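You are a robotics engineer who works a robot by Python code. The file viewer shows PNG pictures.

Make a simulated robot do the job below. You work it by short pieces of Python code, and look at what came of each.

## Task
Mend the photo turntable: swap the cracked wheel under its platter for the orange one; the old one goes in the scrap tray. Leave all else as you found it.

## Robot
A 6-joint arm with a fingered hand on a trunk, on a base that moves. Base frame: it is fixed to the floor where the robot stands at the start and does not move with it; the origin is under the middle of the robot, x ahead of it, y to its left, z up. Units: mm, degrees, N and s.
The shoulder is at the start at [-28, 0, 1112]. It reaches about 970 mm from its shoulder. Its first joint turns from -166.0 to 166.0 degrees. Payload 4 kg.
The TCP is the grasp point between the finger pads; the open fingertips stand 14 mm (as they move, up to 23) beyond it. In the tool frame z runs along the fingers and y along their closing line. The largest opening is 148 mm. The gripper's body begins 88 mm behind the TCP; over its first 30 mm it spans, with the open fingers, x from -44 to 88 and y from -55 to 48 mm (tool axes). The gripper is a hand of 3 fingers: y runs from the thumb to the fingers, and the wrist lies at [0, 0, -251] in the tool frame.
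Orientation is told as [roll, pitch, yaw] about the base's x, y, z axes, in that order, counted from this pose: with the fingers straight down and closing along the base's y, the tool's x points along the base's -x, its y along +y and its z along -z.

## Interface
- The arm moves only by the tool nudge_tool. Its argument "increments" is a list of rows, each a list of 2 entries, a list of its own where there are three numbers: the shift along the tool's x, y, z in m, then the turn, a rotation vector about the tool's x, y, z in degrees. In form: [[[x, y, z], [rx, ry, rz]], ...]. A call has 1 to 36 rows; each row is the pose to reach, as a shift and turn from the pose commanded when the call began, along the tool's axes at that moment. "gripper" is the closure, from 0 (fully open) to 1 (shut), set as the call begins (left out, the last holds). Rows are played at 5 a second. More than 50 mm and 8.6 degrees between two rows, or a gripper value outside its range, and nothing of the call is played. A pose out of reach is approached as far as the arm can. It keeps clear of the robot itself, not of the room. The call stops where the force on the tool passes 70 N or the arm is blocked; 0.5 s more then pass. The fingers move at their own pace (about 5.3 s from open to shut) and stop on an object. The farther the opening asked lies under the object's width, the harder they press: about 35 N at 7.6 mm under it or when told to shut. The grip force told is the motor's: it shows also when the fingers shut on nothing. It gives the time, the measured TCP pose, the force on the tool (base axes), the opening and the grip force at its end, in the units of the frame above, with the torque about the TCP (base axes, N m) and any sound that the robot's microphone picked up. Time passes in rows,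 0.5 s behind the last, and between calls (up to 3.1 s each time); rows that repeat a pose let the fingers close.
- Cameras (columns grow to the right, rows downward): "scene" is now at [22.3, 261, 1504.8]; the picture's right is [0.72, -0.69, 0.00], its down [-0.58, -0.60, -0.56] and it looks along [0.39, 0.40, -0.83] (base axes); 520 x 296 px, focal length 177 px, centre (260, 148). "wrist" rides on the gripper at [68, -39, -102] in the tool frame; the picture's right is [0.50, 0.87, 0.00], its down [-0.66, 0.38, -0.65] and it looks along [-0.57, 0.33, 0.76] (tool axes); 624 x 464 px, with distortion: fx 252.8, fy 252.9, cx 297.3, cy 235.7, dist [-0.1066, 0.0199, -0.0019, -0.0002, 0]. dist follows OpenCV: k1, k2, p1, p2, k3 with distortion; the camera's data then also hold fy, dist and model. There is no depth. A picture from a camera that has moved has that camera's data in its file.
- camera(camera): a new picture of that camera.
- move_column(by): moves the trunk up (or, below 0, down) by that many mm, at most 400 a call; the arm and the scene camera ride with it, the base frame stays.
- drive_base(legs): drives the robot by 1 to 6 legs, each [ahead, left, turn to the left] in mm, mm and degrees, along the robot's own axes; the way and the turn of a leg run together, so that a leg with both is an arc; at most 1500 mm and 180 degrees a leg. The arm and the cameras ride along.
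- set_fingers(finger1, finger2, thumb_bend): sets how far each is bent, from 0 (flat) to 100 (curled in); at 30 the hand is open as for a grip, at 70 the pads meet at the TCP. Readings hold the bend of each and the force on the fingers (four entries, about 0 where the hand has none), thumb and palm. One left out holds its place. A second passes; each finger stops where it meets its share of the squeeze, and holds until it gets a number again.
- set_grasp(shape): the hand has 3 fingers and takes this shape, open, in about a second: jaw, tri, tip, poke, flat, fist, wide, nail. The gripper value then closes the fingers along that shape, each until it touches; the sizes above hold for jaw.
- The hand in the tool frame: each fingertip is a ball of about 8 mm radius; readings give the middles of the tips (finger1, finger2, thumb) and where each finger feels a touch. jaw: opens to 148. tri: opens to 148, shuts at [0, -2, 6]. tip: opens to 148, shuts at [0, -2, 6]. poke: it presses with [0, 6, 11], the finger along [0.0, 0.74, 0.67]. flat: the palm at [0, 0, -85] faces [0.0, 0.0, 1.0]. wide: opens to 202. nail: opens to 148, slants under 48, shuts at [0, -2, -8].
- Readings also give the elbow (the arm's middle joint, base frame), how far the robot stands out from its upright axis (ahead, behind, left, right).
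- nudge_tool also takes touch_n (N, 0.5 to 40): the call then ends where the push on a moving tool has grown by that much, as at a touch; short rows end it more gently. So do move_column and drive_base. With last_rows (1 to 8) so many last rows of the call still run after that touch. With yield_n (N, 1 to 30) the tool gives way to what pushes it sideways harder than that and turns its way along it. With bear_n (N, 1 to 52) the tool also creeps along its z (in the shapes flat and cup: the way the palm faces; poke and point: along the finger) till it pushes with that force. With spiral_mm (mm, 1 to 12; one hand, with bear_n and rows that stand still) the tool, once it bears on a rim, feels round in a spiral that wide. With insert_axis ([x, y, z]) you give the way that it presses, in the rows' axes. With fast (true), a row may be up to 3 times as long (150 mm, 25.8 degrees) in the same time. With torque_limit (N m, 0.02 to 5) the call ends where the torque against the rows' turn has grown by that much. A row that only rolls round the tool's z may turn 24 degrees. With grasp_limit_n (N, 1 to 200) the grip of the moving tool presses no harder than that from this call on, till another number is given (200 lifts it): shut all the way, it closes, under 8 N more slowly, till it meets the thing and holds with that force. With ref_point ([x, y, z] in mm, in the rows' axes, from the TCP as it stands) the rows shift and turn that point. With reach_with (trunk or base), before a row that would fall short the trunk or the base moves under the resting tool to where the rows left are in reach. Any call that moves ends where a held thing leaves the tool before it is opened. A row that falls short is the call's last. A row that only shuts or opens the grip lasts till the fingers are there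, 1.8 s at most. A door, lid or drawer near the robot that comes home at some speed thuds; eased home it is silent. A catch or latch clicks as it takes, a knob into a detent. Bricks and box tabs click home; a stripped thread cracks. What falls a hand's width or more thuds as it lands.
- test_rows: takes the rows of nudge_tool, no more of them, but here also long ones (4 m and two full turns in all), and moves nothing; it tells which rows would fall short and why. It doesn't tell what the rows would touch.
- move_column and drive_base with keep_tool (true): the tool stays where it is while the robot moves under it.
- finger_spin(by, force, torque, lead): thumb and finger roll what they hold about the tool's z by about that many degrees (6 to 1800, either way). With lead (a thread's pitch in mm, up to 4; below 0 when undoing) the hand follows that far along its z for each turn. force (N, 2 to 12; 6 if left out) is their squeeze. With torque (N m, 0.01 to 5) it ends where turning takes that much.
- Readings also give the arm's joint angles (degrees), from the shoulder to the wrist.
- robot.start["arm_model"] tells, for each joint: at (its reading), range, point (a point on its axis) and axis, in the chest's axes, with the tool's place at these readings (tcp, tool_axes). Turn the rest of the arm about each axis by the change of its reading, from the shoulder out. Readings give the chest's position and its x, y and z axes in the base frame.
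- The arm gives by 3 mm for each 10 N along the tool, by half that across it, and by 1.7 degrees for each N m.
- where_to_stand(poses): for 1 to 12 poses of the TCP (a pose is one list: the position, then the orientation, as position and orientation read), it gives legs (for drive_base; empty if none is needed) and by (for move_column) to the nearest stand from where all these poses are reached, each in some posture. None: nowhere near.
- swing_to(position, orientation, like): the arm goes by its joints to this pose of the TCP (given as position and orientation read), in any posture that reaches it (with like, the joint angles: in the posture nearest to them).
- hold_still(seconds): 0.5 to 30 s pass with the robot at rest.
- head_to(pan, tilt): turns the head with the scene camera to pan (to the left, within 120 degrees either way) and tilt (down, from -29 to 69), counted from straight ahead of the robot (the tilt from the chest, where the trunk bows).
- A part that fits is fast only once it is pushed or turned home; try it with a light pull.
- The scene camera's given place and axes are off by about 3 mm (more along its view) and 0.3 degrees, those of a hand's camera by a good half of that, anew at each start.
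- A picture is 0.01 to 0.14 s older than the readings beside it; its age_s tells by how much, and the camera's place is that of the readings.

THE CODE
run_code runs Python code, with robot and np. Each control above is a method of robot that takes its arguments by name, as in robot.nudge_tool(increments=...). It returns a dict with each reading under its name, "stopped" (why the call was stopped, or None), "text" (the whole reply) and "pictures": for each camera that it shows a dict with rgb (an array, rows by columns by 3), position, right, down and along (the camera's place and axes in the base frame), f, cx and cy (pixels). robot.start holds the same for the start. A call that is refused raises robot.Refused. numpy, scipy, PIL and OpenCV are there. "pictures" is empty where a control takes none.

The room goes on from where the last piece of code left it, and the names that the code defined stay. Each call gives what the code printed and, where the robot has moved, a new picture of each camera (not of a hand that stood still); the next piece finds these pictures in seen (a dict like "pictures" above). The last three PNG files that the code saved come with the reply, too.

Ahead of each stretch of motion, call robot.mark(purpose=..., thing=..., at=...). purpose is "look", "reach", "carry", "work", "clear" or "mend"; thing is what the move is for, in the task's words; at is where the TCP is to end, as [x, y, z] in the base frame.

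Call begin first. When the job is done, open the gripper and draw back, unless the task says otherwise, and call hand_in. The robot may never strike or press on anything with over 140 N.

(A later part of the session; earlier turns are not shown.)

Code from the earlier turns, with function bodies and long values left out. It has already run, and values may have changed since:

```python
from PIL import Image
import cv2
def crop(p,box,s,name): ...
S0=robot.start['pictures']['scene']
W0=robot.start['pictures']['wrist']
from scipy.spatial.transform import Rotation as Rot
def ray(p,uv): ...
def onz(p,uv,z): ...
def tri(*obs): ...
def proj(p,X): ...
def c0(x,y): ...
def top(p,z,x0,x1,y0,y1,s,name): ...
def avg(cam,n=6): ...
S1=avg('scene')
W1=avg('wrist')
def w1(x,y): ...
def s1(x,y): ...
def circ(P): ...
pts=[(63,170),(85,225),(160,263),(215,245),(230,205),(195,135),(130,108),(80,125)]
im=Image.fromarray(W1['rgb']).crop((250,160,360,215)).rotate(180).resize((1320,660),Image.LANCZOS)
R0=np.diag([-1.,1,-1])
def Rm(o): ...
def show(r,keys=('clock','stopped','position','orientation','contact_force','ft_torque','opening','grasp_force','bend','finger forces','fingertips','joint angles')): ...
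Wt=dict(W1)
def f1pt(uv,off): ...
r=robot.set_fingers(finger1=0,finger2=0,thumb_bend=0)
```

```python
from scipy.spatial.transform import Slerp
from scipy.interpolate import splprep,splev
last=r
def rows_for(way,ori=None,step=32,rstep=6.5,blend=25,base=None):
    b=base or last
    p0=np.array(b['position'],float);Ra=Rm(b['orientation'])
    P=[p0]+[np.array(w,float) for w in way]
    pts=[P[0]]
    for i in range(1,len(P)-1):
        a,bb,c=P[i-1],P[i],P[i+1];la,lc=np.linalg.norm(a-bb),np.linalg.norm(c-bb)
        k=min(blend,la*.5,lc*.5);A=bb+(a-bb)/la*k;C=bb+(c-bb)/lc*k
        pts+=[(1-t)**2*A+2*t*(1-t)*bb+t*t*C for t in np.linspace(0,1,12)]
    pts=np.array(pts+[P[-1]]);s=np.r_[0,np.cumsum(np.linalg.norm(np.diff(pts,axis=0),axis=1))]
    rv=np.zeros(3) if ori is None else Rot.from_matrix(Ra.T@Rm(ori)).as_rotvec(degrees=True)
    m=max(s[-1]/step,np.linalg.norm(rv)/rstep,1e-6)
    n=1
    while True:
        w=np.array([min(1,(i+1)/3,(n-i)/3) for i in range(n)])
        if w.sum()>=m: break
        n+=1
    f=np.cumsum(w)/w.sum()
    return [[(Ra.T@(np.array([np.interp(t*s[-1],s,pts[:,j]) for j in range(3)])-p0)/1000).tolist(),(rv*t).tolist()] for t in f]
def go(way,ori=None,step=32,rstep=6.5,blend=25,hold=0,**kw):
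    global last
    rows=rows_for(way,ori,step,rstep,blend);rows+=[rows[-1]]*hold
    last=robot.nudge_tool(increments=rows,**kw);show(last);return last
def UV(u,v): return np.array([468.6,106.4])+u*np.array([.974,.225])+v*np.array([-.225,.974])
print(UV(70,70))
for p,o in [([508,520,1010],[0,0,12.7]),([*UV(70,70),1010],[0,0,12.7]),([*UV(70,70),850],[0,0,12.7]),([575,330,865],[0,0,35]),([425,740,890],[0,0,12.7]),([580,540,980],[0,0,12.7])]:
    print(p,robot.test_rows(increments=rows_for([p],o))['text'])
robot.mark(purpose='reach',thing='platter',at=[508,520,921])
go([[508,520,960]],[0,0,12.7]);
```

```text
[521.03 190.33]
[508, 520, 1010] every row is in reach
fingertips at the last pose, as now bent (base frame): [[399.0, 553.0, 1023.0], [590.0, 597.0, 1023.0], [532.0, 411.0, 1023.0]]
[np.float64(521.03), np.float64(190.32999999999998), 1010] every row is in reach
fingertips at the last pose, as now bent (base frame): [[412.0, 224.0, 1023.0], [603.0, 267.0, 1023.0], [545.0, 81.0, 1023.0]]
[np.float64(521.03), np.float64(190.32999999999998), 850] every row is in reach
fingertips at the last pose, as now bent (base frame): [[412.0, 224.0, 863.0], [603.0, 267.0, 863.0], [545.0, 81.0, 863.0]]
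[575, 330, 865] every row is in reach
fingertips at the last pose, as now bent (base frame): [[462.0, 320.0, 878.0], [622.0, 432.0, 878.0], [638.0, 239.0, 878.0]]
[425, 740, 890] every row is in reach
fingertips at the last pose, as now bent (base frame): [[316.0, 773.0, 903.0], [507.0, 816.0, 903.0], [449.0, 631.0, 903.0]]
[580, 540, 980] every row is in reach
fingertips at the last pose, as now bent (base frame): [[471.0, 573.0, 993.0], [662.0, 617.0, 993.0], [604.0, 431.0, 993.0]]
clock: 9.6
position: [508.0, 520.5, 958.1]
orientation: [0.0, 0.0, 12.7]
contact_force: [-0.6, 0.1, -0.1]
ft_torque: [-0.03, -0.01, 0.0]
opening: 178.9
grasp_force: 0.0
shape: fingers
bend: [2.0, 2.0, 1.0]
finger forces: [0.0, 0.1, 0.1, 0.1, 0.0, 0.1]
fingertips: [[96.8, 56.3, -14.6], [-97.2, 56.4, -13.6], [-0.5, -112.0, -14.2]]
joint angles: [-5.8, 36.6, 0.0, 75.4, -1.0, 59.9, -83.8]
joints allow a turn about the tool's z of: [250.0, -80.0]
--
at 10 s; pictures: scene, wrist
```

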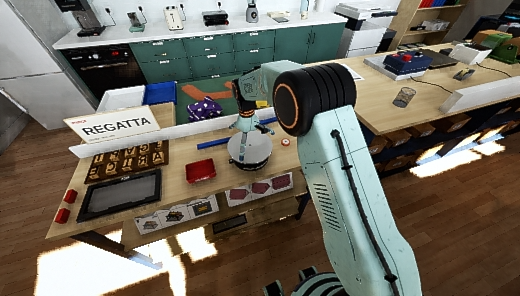

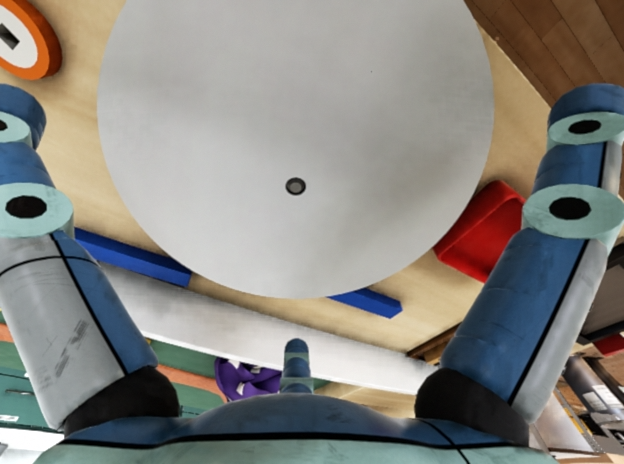

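```python
from scipy.optimize import least_squares
from scipy.ndimage import map_coordinates,gaussian_filter1d
W2=avg('wrist')
def edges(p,C,R,angs,w=4,chan=None):
    out=[];im=p['rgb'].astype(float)
    for a in np.radians(angs):
        e=np.array([np.cos(a),np.sin(a),0]);t=np.array([-e[1],e[0],0])
        q=proj(p,C+R*e)[0];d=proj(p,C+R*e+.2*t)[0]-q;n=np.array([d[1],-d[0]]);n/=np.linalg.norm(n)
        if not(w<q[0]<im.shape[1]-w and w<q[1]<im.shape[0]-w): continue
        ss=np.arange(-w,w,.1);pp=q+ss[:,None]*n
        v=np.array([map_coordinates(im[...,c],[pp[:,1]-.5,pp[:,0]-.5],order=1) for c in range(3)])
        g=gaussian_filter1d(v,5,axis=1,order=1)
        g=np.linalg.norm(g,axis=0) if chan is None else np.abs(np.array(chan)@g)
        out.append(pp[g.argmax()])
    return np.array(out)
X,_=tri((W1,w1(828,560)),(W2,(296,186.5)));print(X,_)
e1=edges(W1,np.array([508.1,519.8,935]),103.6,np.arange(-60,150,5));e2=edges(W2,X,103.5,np.arange(-110,160,5),w=7)
for z in (930,932,934,936,938):
    a=circ([onz(W1,q,z) for q in e1]);b=circ([onz(W2,q,z) for q in e2]);print(z,a[:2],a[2].std().round(2),b[:2],b[2].std().round(2),onz(W2,(296,186.5),z))
crop(W2,(276,170,316,202),20,'a.png')
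crop(W2,(0,0,110,160),6,'b.png')
print(proj(W2,np.array(last['position'])+np.array(last['fingertips'])@Rm(last['orientation']).T))
print(f1pt((569,208),10),f1pt((584,127),9))
```

```text
[497.98 509.84 949.67] [0.2, 0.2]
930 (array([511.07, 523.01]), np.float64(105.37)) 0.37 (array([500.01, 512.96]), np.float64(121.45)) 3.62 [506.43 517.27 930.  ]
932 (array([509.73, 521.75]), np.float64(104.67)) 0.37 (array([499.26, 512.26]), np.float64(119.62)) 3.56 [505.58 516.5  932.  ]
934 (array([508.38, 520.49]), np.float64(103.98)) 0.36 (array([498.51, 511.56]), np.float64(117.79)) 3.51 [504.74 515.74 934.  ]
936 (array([507.04, 519.23]), np.float64(103.28)) 0.36 (array([497.76, 510.85]), np.float64(115.95)) 3.46 [503.89 514.97 936.  ]
938 (array([505.69, 517.97]), np.float64(102.59)) 0.36 (array([497.01, 510.15]), np.float64(114.12)) 3.4 [503.04 514.2  938.  ]
[[558.44 125.34]
 [298.29 344.9 ]
 [ 38.9  125.09]]
[ 80.02 -57.9 ] [104.09 -31.47]
at 10 s; pictures: a.png, b.png
```

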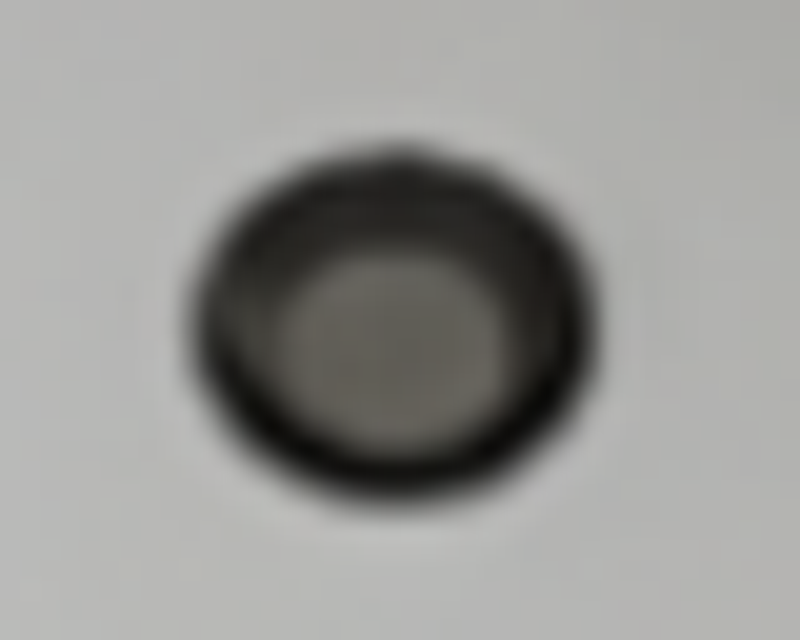

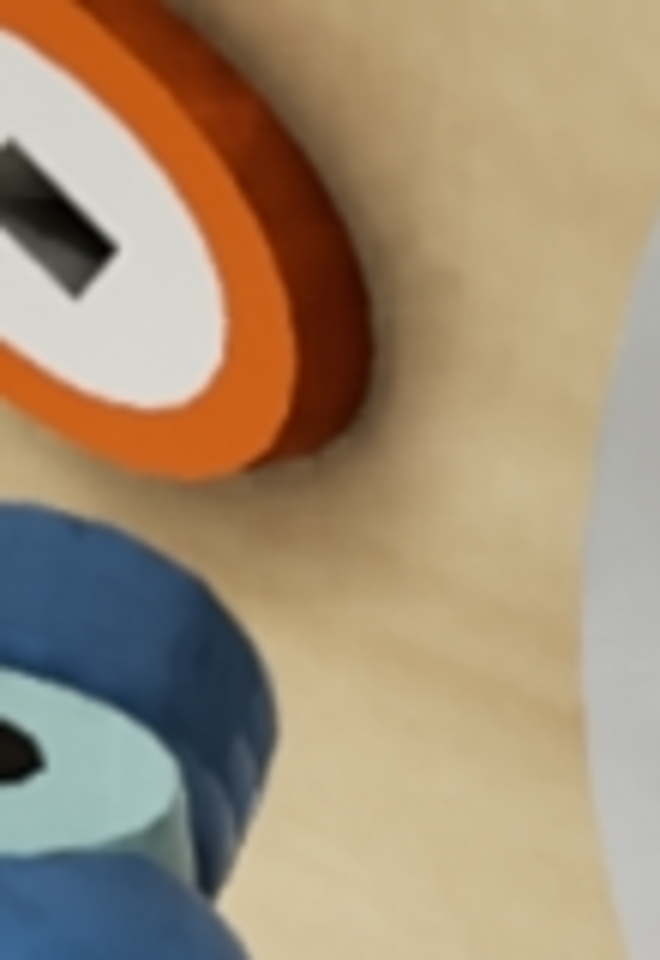

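```python
e2=edges(W2,onz(W2,(296,186.5),930),105,np.arange(-110,160,5),w=9)
for z in (924,926,928,930,932):
    a=circ([onz(W1,q,z) for q in e1]);b=circ([onz(W2,q,z) for q in e2]);print(z,a[:2],a[2].std().round(2),b[:2],b[2].std().round(2),onz(W2,(295.7,186.5),z))
print(tri((W1,w1(148,187)),(W2,(44/6,219/6))))
print(W2['position'],W2['along'],W1['along'])
```

```text
924 (array([515.11, 526.8 ]), np.float64(107.45)) 0.37 (array([513.87, 523.84]), np.float64(113.14)) 2.37 [509.1  519.44 924.  ]
926 (array([513.76, 525.53]), np.float64(106.76)) 0.37 (array([512.95, 523.01]), np.float64(111.51)) 2.34 [508.25 518.67 926.  ]
928 (array([512.42, 524.27]), np.float64(106.06)) 0.37 (array([512.04, 522.18]), np.float64(109.87)) 2.3 [507.4  517.91 928.  ]
930 (array([511.07, 523.01]), np.float64(105.37)) 0.37 (array([511.12, 521.35]), np.float64(108.24)) 2.27 [506.55 517.14 930.  ]
932 (array([509.73, 521.75]), np.float64(104.67)) 0.37 (array([510.2 , 520.53]), np.float64(106.61)) 2.23 [505.7  516.37 932.  ]
(array([569.76, 330.13, 878.56]), [0.1, 0.1])
[ 450.3  466.4 1062.5] [ 0.48  0.44 -0.76] [ 0.48  0.45 -0.76]
at 10 s; pictures: none, as the robot has not moved
```

```python
def rfit(p,C,R,angs,ws=(9,5,3),chan=None,tol=.8):
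    C=np.array(C,float)
    for w in ws:
        e=edges(p,C,R,angs,w,chan);P=np.array([onz(p,q,C[2]) for q in e])
        s=least_squares(lambda x:np.linalg.norm(P[:,:2]-x[:2],axis=1)-x[2],[C[0],C[1],R],loss='cauchy',f_scale=tol/2)
        C[:2]=s.x[:2];R=s.x[2]
    ok=np.abs(s.fun)<tol
    return C,R,e[ok],(int(ok.sum()),len(ok),round(float(s.fun[ok].std()),2))
C,R,e2,st=rfit(W2,[507,518,930],107,np.arange(-110,160,4),ws=(14,9,5,3));print(C,R,st)
for z in (930,932,934,936,938):
    a=circ([onz(W1,q,z) for q in e1]);b=circ([onz(W2,q,z) for q in e2]);print(z,a[:2],a[2].std().round(2),b[:2],b[2].std().round(2),onz(W2,(295.7,186.5),z))
im=cv2.resize(W2['rgb'],None,fx=2,fy=2)
for q in e2: cv2.circle(im,tuple((q*2).astype(int)),2,(255,0,0),-1)
Image.fromarray(im).save('a.png')
```

```text
[506.58 517.37 930.  ] 112.89189762975903 (65, 65, 0.17)
930 (array([511.07, 523.01]), np.float64(105.37)) 0.37 (array([506.58, 517.35]), np.float64(112.9)) 0.17 [506.55 517.14 930.  ]
932 (array([509.73, 521.75]), np.float64(104.67)) 0.37 (array([505.73, 516.59]), np.float64(111.19)) 0.17 [505.7  516.37 932.  ]
934 (array([508.38, 520.49]), np.float64(103.98)) 0.36 (array([504.88, 515.82]), np.float64(109.49)) 0.17 [504.85 515.61 934.  ]
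936 (array([507.04, 519.23]), np.float64(103.28)) 0.36 (array([504.03, 515.05]), np.float64(107.78)) 0.16 [504.   514.84 936.  ]
938 (array([505.69, 517.97]), np.float64(102.59)) 0.36 (array([503.18, 514.28]), np.float64(106.08)) 0.16 [503.16 514.08 938.  ]
at 10 s; pictures: a.png
```

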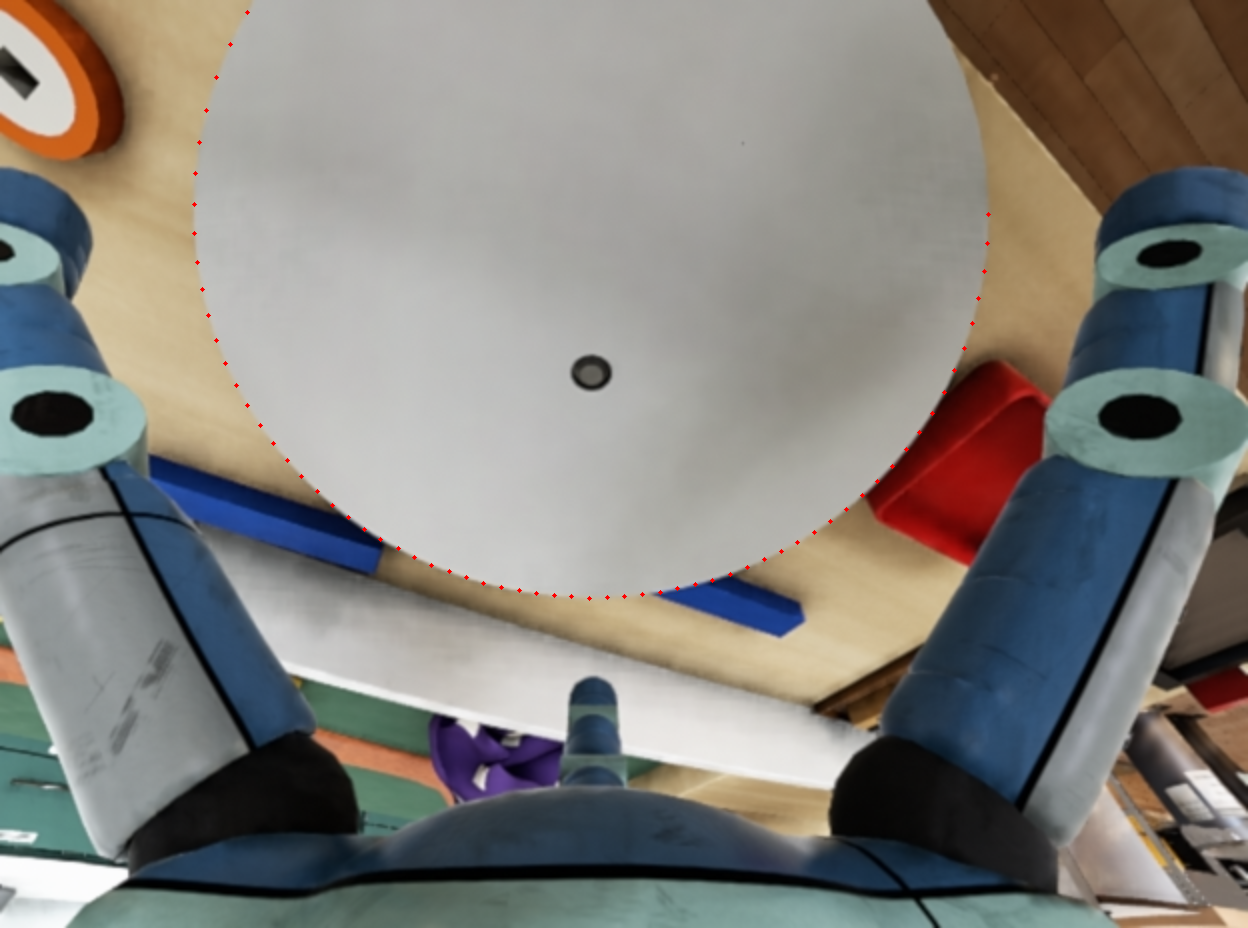

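```python
robot.mark(purpose='reach',thing='platter',at=[500.5,512,927])
go([[500.5,512.3,947],[500.5,512.3,925.8]],step=6,blend=6,touch_n=4);
```

```text
clock: 11.8
position: [499.7, 511.5, 925.8]
orientation: [0.0, 0.0, 12.7]
contact_force: [0.2, 0.8, 0.5]
ft_torque: [0.02, -0.03, 0.01]
opening: 178.9
grasp_force: 0.1
shape: fingers
bend: [2.0, 2.0, 1.0]
finger forces: [0.1, 0.3, 0.0, 0.0, 0.0, 0.0]
fingertips: [[96.8, 56.3, -14.6], [-97.2, 56.4, -13.6], [-0.5, -112.0, -14.2]]
joint angles: [-5.3, 37.3, 0.0, 79.9, -0.9, 54.5, -84.3]
joints allow a turn about the tool's z of: [250.0, -80.0]
--
at 12 s; pictures: scene, wrist
```

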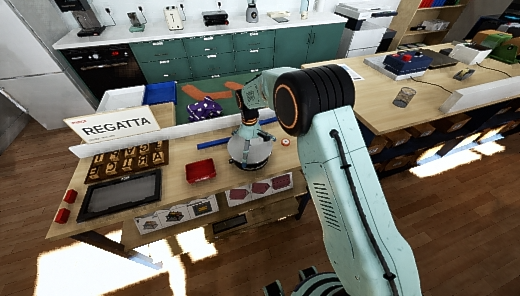

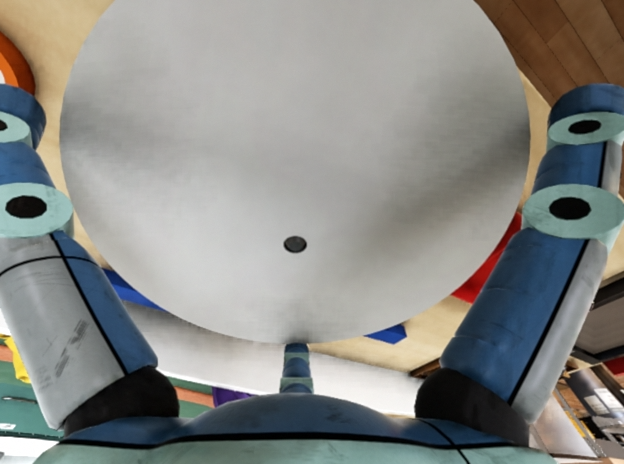

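```python
W3=avg('wrist',4)
C,R,e3,st=rfit(W3,onz(W3,(295,244.5),944),100,np.arange(-110,160,4),ws=(14,9,5,3));print(C,R,st,W3['position'])
for z in (940,942,944,946,948,950):
    print(z,[circ([onz(p,q,z) for q in e])[:2] for p,e in ((W1,e1),(W2,e2),(W3,e3))])
Rt=Rm(last['orientation']);print(Rt.T@W3['right'],Rt.T@W3['down'],Rt.T@W3['along'],Rt.T@(W3['position']-last['position']))
for z in (-14,-16,-18,-20): print(z,circ([onz(Wt,q,z) for q in e3])[:2])
```

```text
[500.76 512.26 944.  ] 100.04075689286108 (63, 67, 0.2) [ 442.   459.  1029.3]
940 [(array([504.34, 516.71]), np.float64(101.9)), (array([502.33, 513.51]), np.float64(104.37)), (array([503.48, 514.74]), np.float64(104.73))]
942 [(array([503.  , 515.44]), np.float64(101.2)), (array([501.48, 512.74]), np.float64(102.67)), (array([502.1 , 513.49]), np.float64(102.38))]
944 [(array([501.65, 514.18]), np.float64(100.51)), (array([500.63, 511.97]), np.float64(100.97)), (array([500.73, 512.24]), np.float64(100.04))]
946 [(array([500.31, 512.92]), np.float64(99.81)), (array([499.78, 511.2 ]), np.float64(99.26)), (array([499.35, 511.  ]), np.float64(97.69))]
948 [(array([498.96, 511.66]), np.float64(99.12)), (array([498.93, 510.43]), np.float64(97.56)), (array([497.97, 509.75]), np.float64(95.35))]
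950 [(array([497.62, 510.4 ]), np.float64(98.42)), (array([498.08, 509.66]), np.float64(95.85)), (array([496.59, 508.5 ]), np.float64(93.0))]
[ 0.5   0.87 -0.  ] [-0.66  0.38 -0.65] [-0.57  0.33  0.76] [  67.83  -38.53 -103.5 ]
-14 (array([-3.25,  0.98]), np.float64(103.14))
-16 (array([-1.63,  0.08]), np.float64(100.79))
-18 (array([-0.01, -0.83]), np.float64(98.45))
-20 (array([ 1.61, -1.74]), np.float64(96.11))
at 12 s; pictures: none, as the robot has not moved
```

```python
last=robot.set_fingers(finger1=22,finger2=22,thumb_bend=22);show(last)
print([np.hypot(*t[:2]) for t in last['fingertips']])
```

```text
clock: 12.9
position: [502.2, 507.8, 932.3]
orientation: [-0.5, -0.3, 12.6]
contact_force: [2.4, -9.9, 10.4]
mean force: [1.04, -4.2, 5.42]
ft_torque: [-0.25, -0.1, -0.07]
opening: 164.0
grasp_force: 29.4
shape: fingers
bend: [9.0, 4.0, 24.0]
finger forces: [14.5, 13.7, 0.1, 0.1, 30.5, 0.1]
fingertips: [[90.2, 54.9, -7.3], [-94.3, 56.9, -12.1], [-0.1, -98.8, -1.5]]
touch: [[82.6, 51.4, -11.8], [-89.8, 55.6, -9.8], [-1.6, -92.4, -3.6]]
joint angles: [-5.2, 36.9, 0.0, 79.9, -1.6, 54.8, -83.9]
--
[np.float64(105.59379716631086), np.float64(110.13673320014536), np.float64(98.80005060727449)]
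at 13 s; pictures: scene, wrist
```

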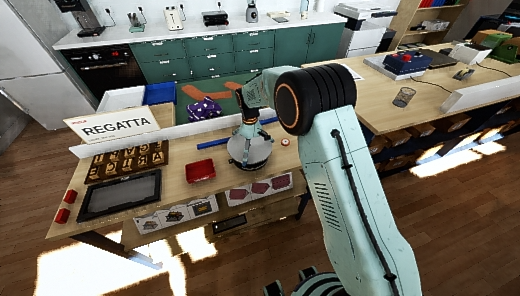

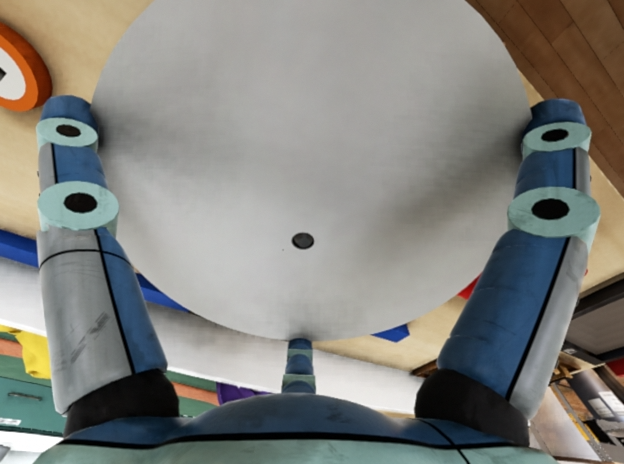

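```python
def platter_in_tool(p,uv,z0=-12):
    q=dict(Wt);q['rgb']=p['rgb']
    C,R,e,st=rfit(q,onz(q,uv,z0),100,[a for a in np.arange(0,360,3) if min(abs((a-f+180)%360-180) for f in (35,265))>14],ws=(16,9,5),tol=2.5)
    def res(x):
        n=np.array([x[3],x[4],1]);out=[]
        for u in list(e)+[uv]:
            o,d=ray(q,u);out.append(o+d*((x[:3]-o)@n)/(d@n)-x[:3])
        out=np.array(out);return np.r_[np.linalg.norm(out[:-1],axis=1)-100,3*out[-1][:2]]
    s=least_squares(res,[*C,0,0],loss='cauchy',f_scale=.4)
    return s.x[:3],np.degrees(s.x[3:]),st,round(float(np.median(abs(s.fun))),2)
def hole(p,uv,w=20):
    x,y=int(uv[0]),int(uv[1]);g=p['rgb'][y-w:y+w,x-w:x+w].mean(2);m=(g<np.median(g)*.6).astype(np.uint8)
    c=max(cv2.findContours(m,0,1)[0],key=cv2.contourArea);M=cv2.moments(cv2.convexHull(c));return (x-w+M['m10']/M['m00']+.5,y-w+M['m01']/M['m00']+.5)
print(platter_in_tool(W3,hole(W3,(295,244)),-17))
W4=seen['wrist'];print(platter_in_tool(W4,hole(W4,(303,241))))
def rel(d,**kw):
    d=np.atleast_2d(d);return go([np.array(last['position'])+x for x in d],**kw)
robot.mark(purpose='carry',thing='platter',at=[521,190,880])
rel([[.5,-4,5],[.5,-4,11]],step=3,blend=2,hold=2);
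W5=last['pictures']['wrist'];print(platter_in_tool(W5,hole(W5,(303,241))))
```

```text
(array([ -1.09,   0.04, -16.73]), array([ 0.03, -0.13]), (80, 81, 0.39), 0.11)
(array([ -1.07,   9.72, -11.99]), array([0.42, 0.74]), (80, 85, 0.91), 0.37)
clock: 14.8
position: [498.9, 509.1, 939.6]
orientation: [0.5, -0.9, 13.0]
contact_force: [-7.4, 0.1, 4.0]
mean force: [-6.63, 0.19, 3.77]
ft_torque: [0.43, -0.45, 0.04]
opening: 157.7
grasp_force: 10.1
shape: fingers
bend: [14.0, 18.0, 9.0]
finger forces: [10.1, 5.7, 0.0, 0.0, 3.2, 0.1]
fingertips: [[87.0, 48.8, -3.7], [-83.3, 46.9, -0.7], [-0.2, -98.1, -5.3]]
touch: [[82.2, 45.9, -5.3], [-83.0, 46.6, 5.4], [-1.6, -93.0, -4.5]]
joint angles: [-4.8, 35.5, 0.0, 81.0, -0.3, 54.3, -85.2]
joints allow a turn about the tool's z of: [250.0, -80.0]
--
Traceback (most recent call last):
  File "code16", line 21, in <module>
    W5=last['pictures']['wrist'];print(platter_in_tool(W5,hole(W5,(303,241))))
       ~~~~~~~~~~~~~~~~^^^^^^^^^
KeyError: 'wrist'
at 15 s; pictures: scene, wrist
```

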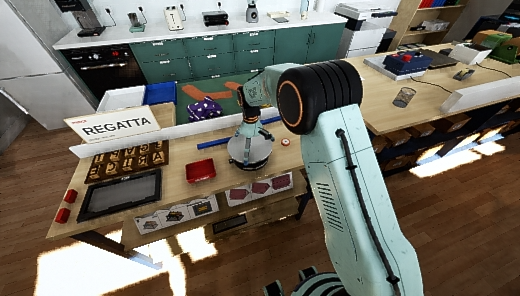

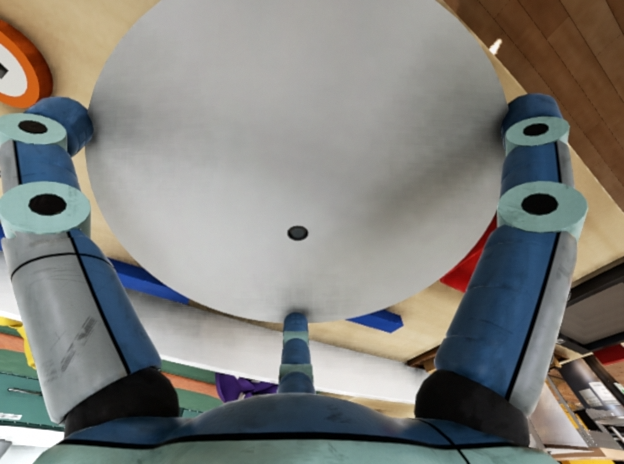

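```python
W5=avg('wrist',4);S5=avg('scene',4);a=platter_in_tool(W5,hole(W5,(298,233)),-5);print(a)
print(np.array(last['position'])+Rm(last['orientation'])@a[0],W5['position'])
def strip(items,name,s):
    ims=[Image.fromarray(p['rgb']).crop(b).resize(((b[2]-b[0])*s,(b[3]-b[1])*s),Image.BICUBIC) for p,b in items]
    o=Image.new('RGB',(sum(i.width for i in ims),max(i.height for i in ims)));x=0
    for i in ims:o.paste(i,(x,0));x+=i.width
    o.save(name)
strip([(W3,(279,229,311,261)),(W4,(287,225,319,257)),(W5,(282,217,314,249))],'a.png',14)
strip([(S1,(215,110,290,185)),(S5,(215,110,290,185))],'b.png',9)
strip([(W5,(0,70,140,260)),(W5,(470,70,610,260)),(W5,(260,280,340,400))],'c.png',4)
r=robot.camera(camera='scene');print(r['text'])
```

```text
(array([ 3.62, -0.81, -4.99]), array([ 1.13, -0.76]), (72, 77, 0.71), 0.31)
[495.48 507.44 944.53] [ 439.5  453.8 1040.3]
taken
at 15 s; pictures: a.png, b.png, c.png
```

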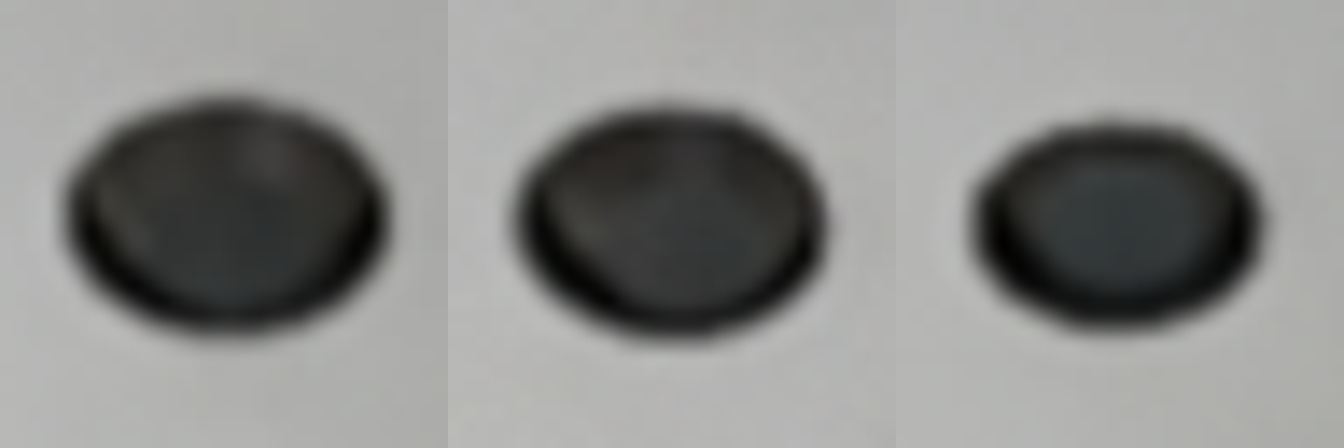

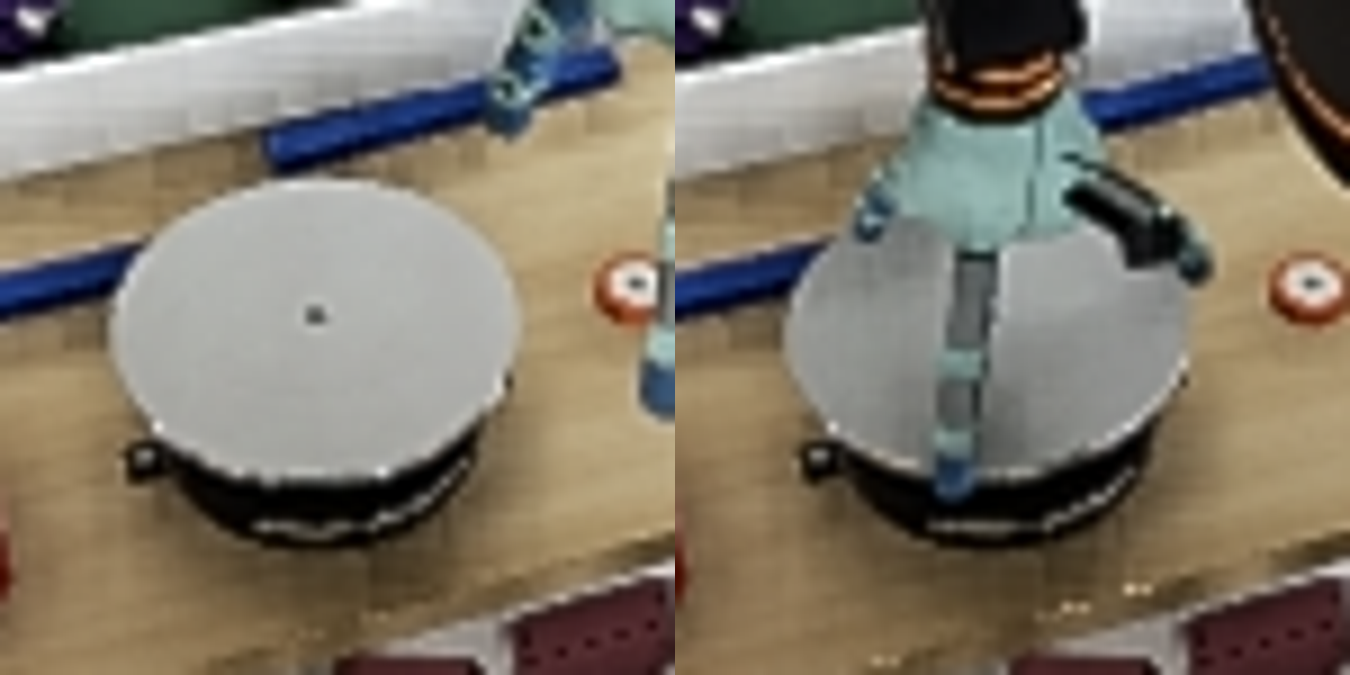

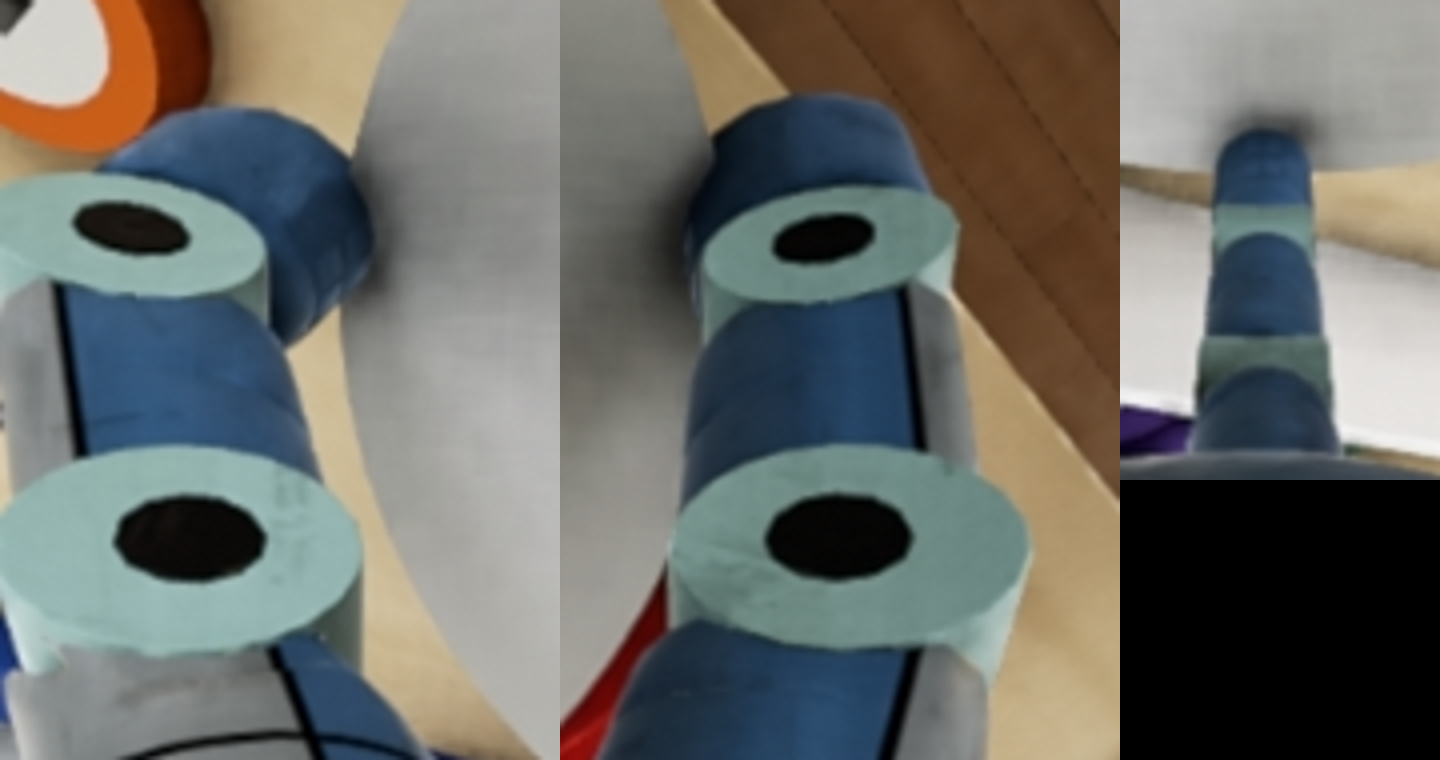

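```python
robot.mark(purpose='mend',thing='platter',at=[500.5,512,921])
last=robot.set_fingers(finger1=0,finger2=0,thumb_bend=0);show(last)
go([[500.5,512,935],[500.5,512,920]],step=4,blend=4,touch_n=4,grasp_limit_n=20);
```

```text
clock: 16.0
position: [499.9, 509.0, 938.5]
orientation: [0.1, 0.0, 12.7]
contact_force: [0.0, -0.3, -0.2]
mean force: [-1.63, -0.03, 1.35]
ft_torque: [0.03, -0.03, 0.01]
opening: 177.7
grasp_force: 0.0
shape: fingers
bend: [0.0, 3.0, 1.0]
finger forces: [0.0, 0.0, 0.1, 0.0, 0.1, 0.0]
fingertips: [[96.4, 55.7, -12.4], [-96.8, 55.8, -12.5], [-0.4, -111.2, -13.8]]
joint angles: [-4.9, 36.3, 0.0, 79.7, -0.9, 55.7, -84.6]
--
clock: 18.3
position: [500.1, 511.5, 920.7]
orientation: [0.2, -0.3, 12.7]
contact_force: [0.1, -0.1, 0.8]
ft_torque: [0.04, 0.0, 0.0]
opening: 179.7
grasp_force: 0.1
shape: fingers
bend: [0.0, 0.0, 0.0]
finger forces: [0.0, 0.2, 0.0, 0.0, 0.0, 0.0]
fingertips: [[98.0, 57.2, -13.7], [-99.5, 58.0, -14.7], [0.2, -112.1, -15.1]]
joint angles: [-5.1, 37.7, 0.0, 80.4, -0.6, 53.2, -84.6]
joints allow a turn about the tool's z of: [250.0, -80.0]
stopped in row 7: the force on the tool changed by as much as was asked; the commanded pose now lies on the row's line, as far along as the tool got
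--
at 18 s; pictures: scene, wrist
```

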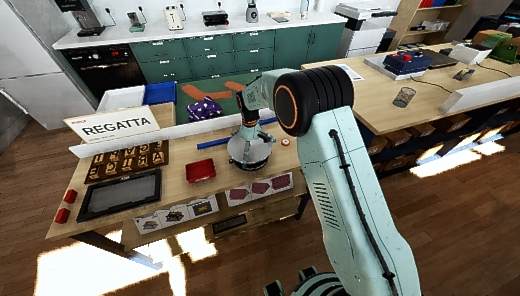

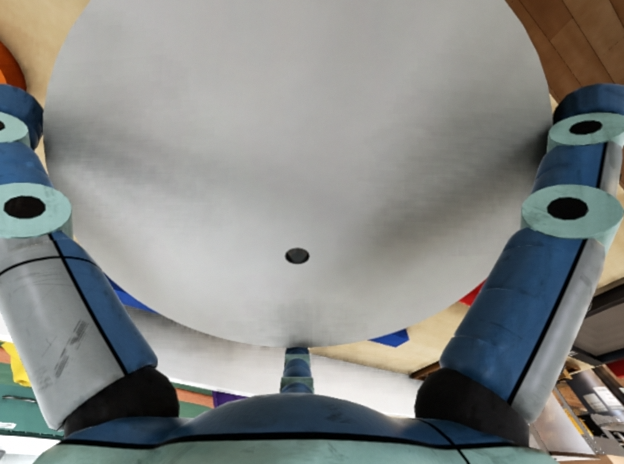

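```python
def platter_in_tool(p,uv,z0=-20,draw=None,R=99.5):
    q=dict(Wt);im=p['rgb'].astype(float);uv=hole(p,uv)
    sat=(im.max(2)-im.min(2))/(im.max(2)+5)
    e=[]
    for a in np.radians(np.arange(0,360,4)):
        ss=np.arange(25,420,.25);pp=np.array(uv)+ss[:,None]*[np.cos(a),np.sin(a)]
        pp=pp[(pp[:,0]>2)&(pp[:,0]<621)&(pp[:,1]>2)&(pp[:,1]<460)]
        v=map_coordinates(sat,[pp[:,1]-.5,pp[:,0]-.5],order=1);k=np.where(v>.18)[0]
        if len(k): e.append(pp[k[0]])
    rs=[ray(q,u) for u in e+[uv]];o=rs[0][0];D=np.array([d for _,d in rs])
    def res(x):
        n=np.array([x[3],x[4],1]);out=o+D*(((x[:3]-o)@n)/(D@n))[:,None]-x[:3]
        return np.r_[np.linalg.norm(out[:-1],axis=1)-R,np.tile(out[-1][:2],6)]
    s=least_squares(res,[*onz(q,uv,z0),0,0],loss='soft_l1',f_scale=.5)
    s=least_squares(res,s.x,loss='cauchy',f_scale=.4)
    return s.x[:3],np.degrees(s.x[3:]),len(e),round(float(np.median(abs(s.fun))),2)
W6=seen['wrist']
for p,uv in ((W3,(295,244)),(W4,(303,241)),(W5,(298,233)),(W6,(297,256))): print(platter_in_tool(p,uv))
last=robot.set_fingers(finger1=12,finger2=12,thumb_bend=12);show(last)
print([np.hypot(*t[:2]) for t in last['fingertips']])
print(platter_in_tool(avg('wrist',1),(297,254)))
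```

```text
(array([ 53.55, -31.26,  12.74]), array([-61.06,  34.47]), 72, 0.19)
(array([48.43, -1.97,  5.21]), array([-42.34,   8.38]), 73, 5.61)
(array([-3.57,  2.64, -4.37]), array([ 2.92, -1.7 ]), 74, 0.14)
(array([ 68. , -39. ,  -2.5]), array([-8.92e+09,  9.63e+08]), 70, 0.0)
clock: 19.9
position: [499.7, 509.4, 924.8]
orientation: [0.0, -0.3, 12.6]
contact_force: [-0.9, -4.6, 8.2]
mean force: [0.18, -2.15, 3.98]
ft_torque: [-0.09, -0.15, -0.04]
opening: 169.5
grasp_force: 14.3
shape: fingers
bend: [6.0, 0.0, 12.0]
finger forces: [8.5, 5.1, 0.0, 0.1, 15.4, 0.1]
fingertips: [[93.3, 56.0, -10.3], [-99.1, 57.9, -16.2], [-0.6, -102.9, -6.5]]
touch: [[82.6, 48.6, -19.4], [-90.5, 53.6, -15.5], [-1.3, -92.8, -17.9]]
joint angles: [-5.0, 37.5, 0.0, 80.2, -1.0, 53.8, -84.3]
--
[np.float64(108.81585362436854), np.float64(114.77464876879388), np.float64(102.90174925626873)]
(array([ 73.41, -10.71,   2.04]), array([-53.79,   0.25]), 72, 2.48)
at 20 s; pictures: scene, wrist
```

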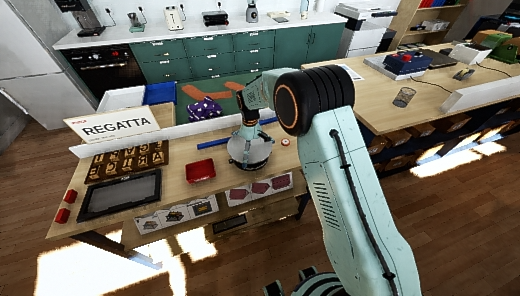

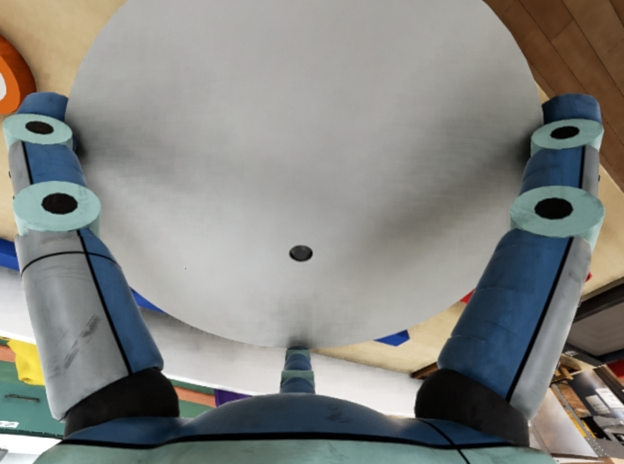

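```python
def platter_in_tool(p,uv,z0=-20,draw=None,R=99.5):
    q=dict(Wt);im=p['rgb'].astype(float);uv=hole(p,uv)
    sat=(im.max(2)-im.min(2))/(im.max(2)+5)
    e=[]
    for a in np.radians(np.arange(0,360,4)):
        ss=np.arange(25,420,.25);pp=np.array(uv)+ss[:,None]*[np.cos(a),np.sin(a)]
        pp=pp[(pp[:,0]>2)&(pp[:,0]<621)&(pp[:,1]>2)&(pp[:,1]<460)]
        v=map_coordinates(sat,[pp[:,1]-.5,pp[:,0]-.5],order=1);k=np.where(v>.18)[0]
        if len(k): e.append(pp[k[0]])
    rs=[ray(q,u) for u in e];o=rs[0][0];D=np.array([d for _,d in rs])
    def res(x):
        c=onz(q,uv,x[0]);n=np.array([x[1],x[2],1]);out=o+D*(((c-o)@n)/(D@n))[:,None]-c
        return np.linalg.norm(out,axis=1)-R
    s=least_squares(res,[z0,0,0],loss='soft_l1',f_scale=.5,x_scale=[1,.01,.01],bounds=([-60,-.3,-.3],[200,.3,.3]))
    s=least_squares(res,s.x,loss='cauchy',f_scale=.4,x_scale=[1,.01,.01])
    return onz(q,uv,s.x[0]),np.degrees(s.x[1:]),len(e),round(float(np.median(abs(s.fun))),2)
W7=seen['wrist']
for p,uv,z in ((W2,(296,186),15),(W3,(295,244),-17),(W4,(303,241),-12),(W5,(298,233),-5),(W6,(297,256),-20),(W7,(301,253),-20)):
    a=platter_in_tool(p,uv,z);A=np.c_[p['right'],p['down'],p['along']]@np.c_[Wt['right'],Wt['down'],Wt['along']].T
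    print(a,p['position']+A@(a[0]-Wt['position']))
```

```text
(array([ 9.69, -6.33, 14.71]), array([-0.27, -0.  ]), 68, 0.13) [499.86 511.08 945.72]
(array([  3.73,  -2.93, -22.59]), array([-15.68,   2.94]), 72, 9.92) [496.73 508.38 949.9 ]
(array([  3.76,   1.01, -18.14]), array([-14.64,   4.99]), 73, 12.71) [497.45 508.19 950.48]
(array([-3.57,  2.6 , -4.35]), array([ 2.92, -1.67]), 74, 0.18) [501.41 511.26 944.1 ]
(array([  7.75,  -4.23, -33.59]), array([-12.41,   7.48]), 70, 11.25) [493.21 505.13 954.56]
(array([ -1.36,   2.9 , -20.76]), array([0.93, 0.47]), 72, 1.79) [500.78 513.41 944.64]
at 20 s; pictures: none, as the robot has not moved
```

```python
def platter_in_tool(p,uv,z0=-20,draw=None,R=99.5):
    q=dict(Wt);im=cv2.GaussianBlur(p['rgb'].astype(float),(0,0),.7);uv=hole(p,uv)
    sat=(im.max(2)-im.min(2))
    e=[]
    for a in np.radians(np.arange(0,360,4)):
        ss=np.arange(25,420,.25);pp=np.array(uv)+ss[:,None]*[np.cos(a),np.sin(a)]
        pp=pp[(pp[:,0]>2)&(pp[:,0]<621)&(pp[:,1]>2)&(pp[:,1]<460)]
        v=map_coordinates(sat,[pp[:,1]-.5,pp[:,0]-.5],order=1);k=np.where(v>32)[0]
        if len(k) and pp[k[0]][1]<360: e.append(pp[k[0]])
    rs=[ray(q,u) for u in e];o=rs[0][0];D=np.array([d for _,d in rs])
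    def res(x):
        c=onz(q,uv,x[0]);n=np.array([x[1],x[2],1]);out=o+D*(((c-o)@n)/(D@n))[:,None]-c
        return np.linalg.norm(out,axis=1)-R
    z=min(np.arange(z0-15,z0+15),key=lambda z:np.median(abs(res([z,0,0]))))
    x=[z,0,0]
    for fs in (2,1,.4): s=least_squares(res,x,loss='cauchy',f_scale=fs,x_scale=[1,.01,.01]);x=s.x
    if draw:
        im=cv2.resize(p['rgb'],None,fx=2,fy=2)
        for u,f in zip(e,s.fun): cv2.circle(im,tuple((u*2).astype(int)),2,(0,255,0) if abs(f)<1 else (255,0,0),-1)
        Image.fromarray(im).save(draw)
    return onz(q,uv,s.x[0]),np.degrees(s.x[1:]),len(e),round(float(np.median(abs(s.fun))),2)
def pl(p,uv,z=-20,draw=None):
    a=platter_in_tool(p,uv,z,draw);A=np.c_[p['right'],p['down'],p['along']]@np.c_[Wt['right'],Wt['down'],Wt['along']].T
    print(a,p['position']+A@(a[0]-Wt['position']));return a
for p,uv,z in ((W2,(296,186),15),(W3,(295,244),-17),(W4,(303,241),-12),(W5,(298,233),-5),(W6,(297,256),-20),(W7,(301,253),-20)): pl(p,uv,z,'a.png')
```

```text
(array([ 9.68, -6.32, 14.74]), array([-0.21,  0.03]), 68, 0.17) [499.87 511.08 945.7 ]
(array([ -0.77,  -0.41, -17.04]), array([-0.05, -0.04]), 59, 0.14) [500.56 511.83 944.35]
(array([ -0.49,   3.66, -12.58]), array([0.61, 2.61]), 62, 0.34) [501.05 511.66 944.93]
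(array([-3.55,  2.59, -4.38]), array([ 3.13, -1.67]), 67, 0.28) [501.4  511.25 944.13]
(array([ -0.66,   0.62, -24.04]), array([ 2.2 , -1.06]), 55, 0.2) [500.4  511.75 945.07]
(array([ -1.34,   2.89, -20.78]), array([0.96, 0.45]), 59, 0.5) [500.77 513.4  944.65]
at 20 s; pictures: a.png
```

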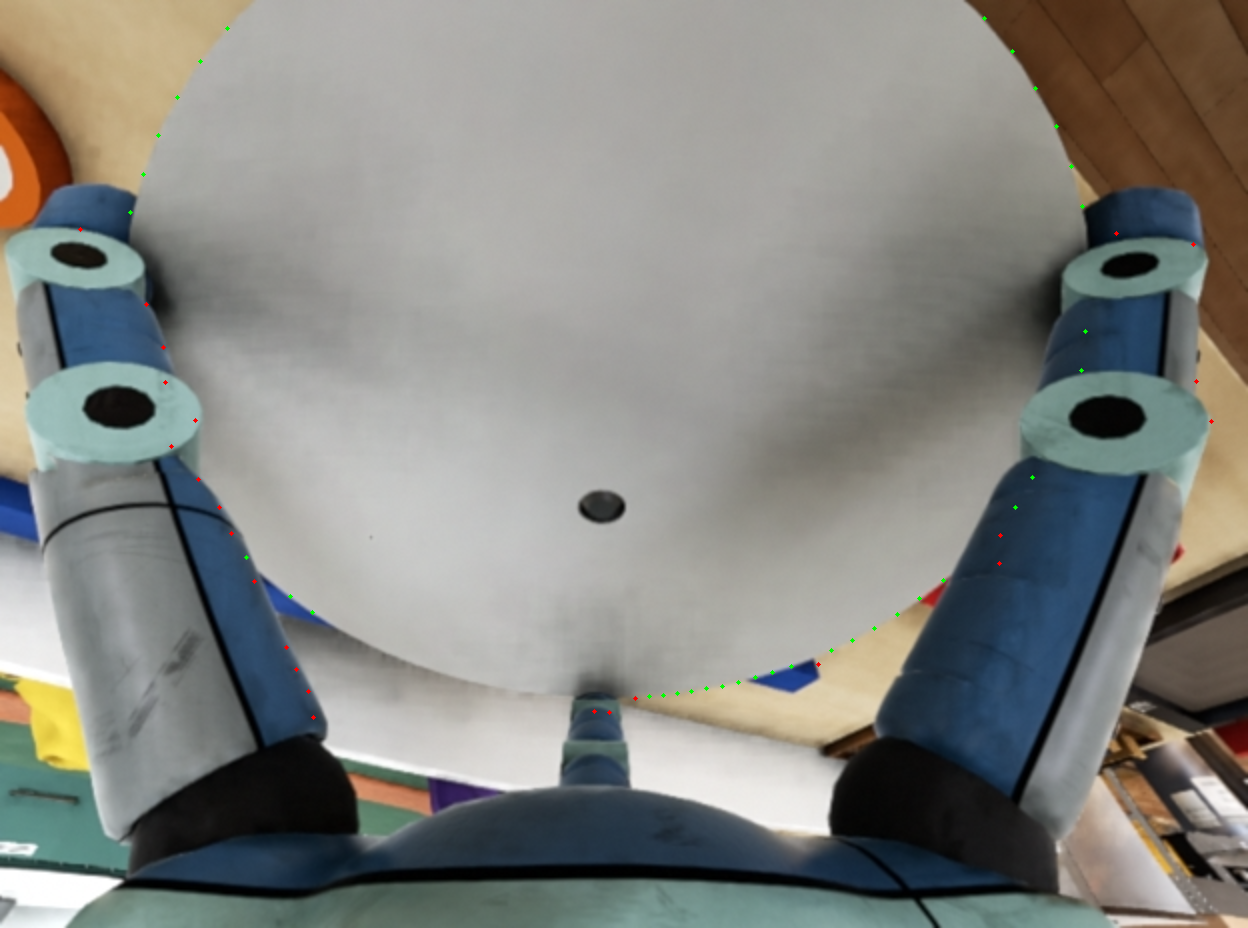

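```python
robot.mark(purpose='mend',thing='platter',at=[503,515,916])
last=robot.set_fingers(finger1=0,finger2=0,thumb_bend=0);show(last)
go([[503.2,515,921],[503.2,515,914]],step=3,blend=2,touch_n=4);
pl(avg('wrist',1),(297,256));
```

```text
clock: 21.2
position: [501.9, 512.7, 921.6]
orientation: [0.2, -0.2, 12.5]
contact_force: [2.2, 1.9, 1.7]
mean force: [1.23, -0.08, 2.7]
ft_torque: [0.06, -0.08, -0.02]
opening: 178.7
grasp_force: 2.4
shape: fingers
bend: [0.0, 3.0, 1.0]
finger forces: [0.2, 4.4, 0.0, 0.0, 0.0, 0.0]
fingertips: [[96.9, 57.9, -13.8], [-95.0, 58.7, -12.6], [-0.2, -110.1, -13.3]]
touch: [-, [-87.6, 53.0, -17.5], -]
joint angles: [-5.1, 37.8, 0.0, 79.9, -0.6, 53.7, -84.5]
--
clock: 22.7
position: [500.2, 511.6, 918.7]
orientation: [0.3, 0.0, 12.7]
contact_force: [-1.2, -2.1, 2.4]
ft_torque: [0.11, 0.03, 0.03]
opening: 180.1
grasp_force: 2.8
shape: fingers
bend: [2.0, 0.0, 5.0]
finger forces: [1.9, 1.1, 0.1, 0.0, 3.2, 0.1]
fingertips: [[93.8, 60.8, -12.7], [-101.2, 58.2, -18.0], [0.2, -110.6, -11.8]]
touch: [[81.6, 51.7, -21.1], [-88.3, 49.6, -22.4], [-1.0, -96.9, -24.1]]
joint angles: [-5.1, 38.3, 0.0, 79.5, -0.6, 54.0, -84.6]
joints allow a turn about the tool's z of: [250.0, -80.0]
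stopped in row 5: the force on the tool changed by as much as was asked; the commanded pose now lies on the row's line, as far along as the tool got
--
(array([  0.7 ,   0.4 , -25.67]), array([-0.43, -0.82]), 52, 0.54) [501.28 512.29 945.28]
at 23 s; pictures: scene, wrist
```

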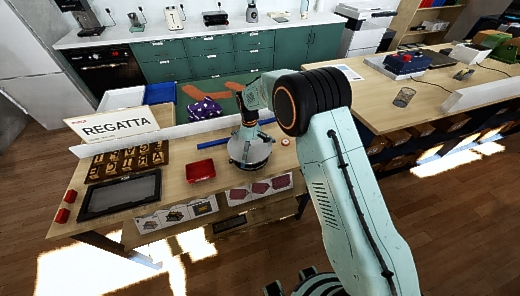

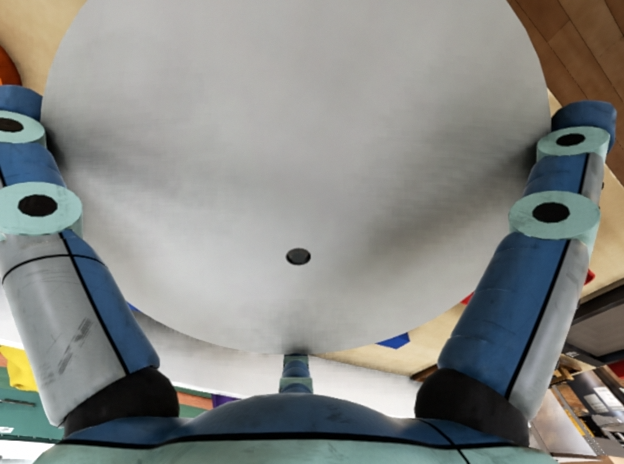

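```python
last=robot.set_fingers(finger1=10,finger2=10,thumb_bend=5);show(last)
print([np.hypot(*t[:2]) for t in last['fingertips']])
pl(avg('wrist',1),(297,256));
```

```text
clock: 23.6
position: [503.4, 513.9, 920.2]
orientation: [0.4, -0.1, 12.6]
contact_force: [-0.9, -0.8, 3.6]
mean force: [-0.68, -0.73, 3.39]
ft_torque: [0.09, 0.05, -0.01]
opening: 175.6
grasp_force: 8.7
shape: fingers
bend: [3.0, 0.0, 4.0]
finger forces: [4.7, 5.0, 0.1, 0.0, 7.7, 0.0]
fingertips: [[95.2, 55.7, -11.7], [-98.1, 56.9, -14.4], [0.7, -109.3, -11.4]]
touch: [[84.1, 49.1, -19.8], [-87.9, 50.5, -18.9], [-1.5, -96.6, -23.8]]
joint angles: [-5.2, 38.3, 0.0, 79.4, -0.5, 53.9, -84.5]
--
[np.float64(110.29746143950912), np.float64(113.40731898779725), np.float64(109.30224151406959)]
(array([  1.52,  -0.36, -24.73]), array([ 0.18, -1.77]), 57, 0.56) [501.09 512.58 943.93]
at 24 s; pictures: scene, wrist
```

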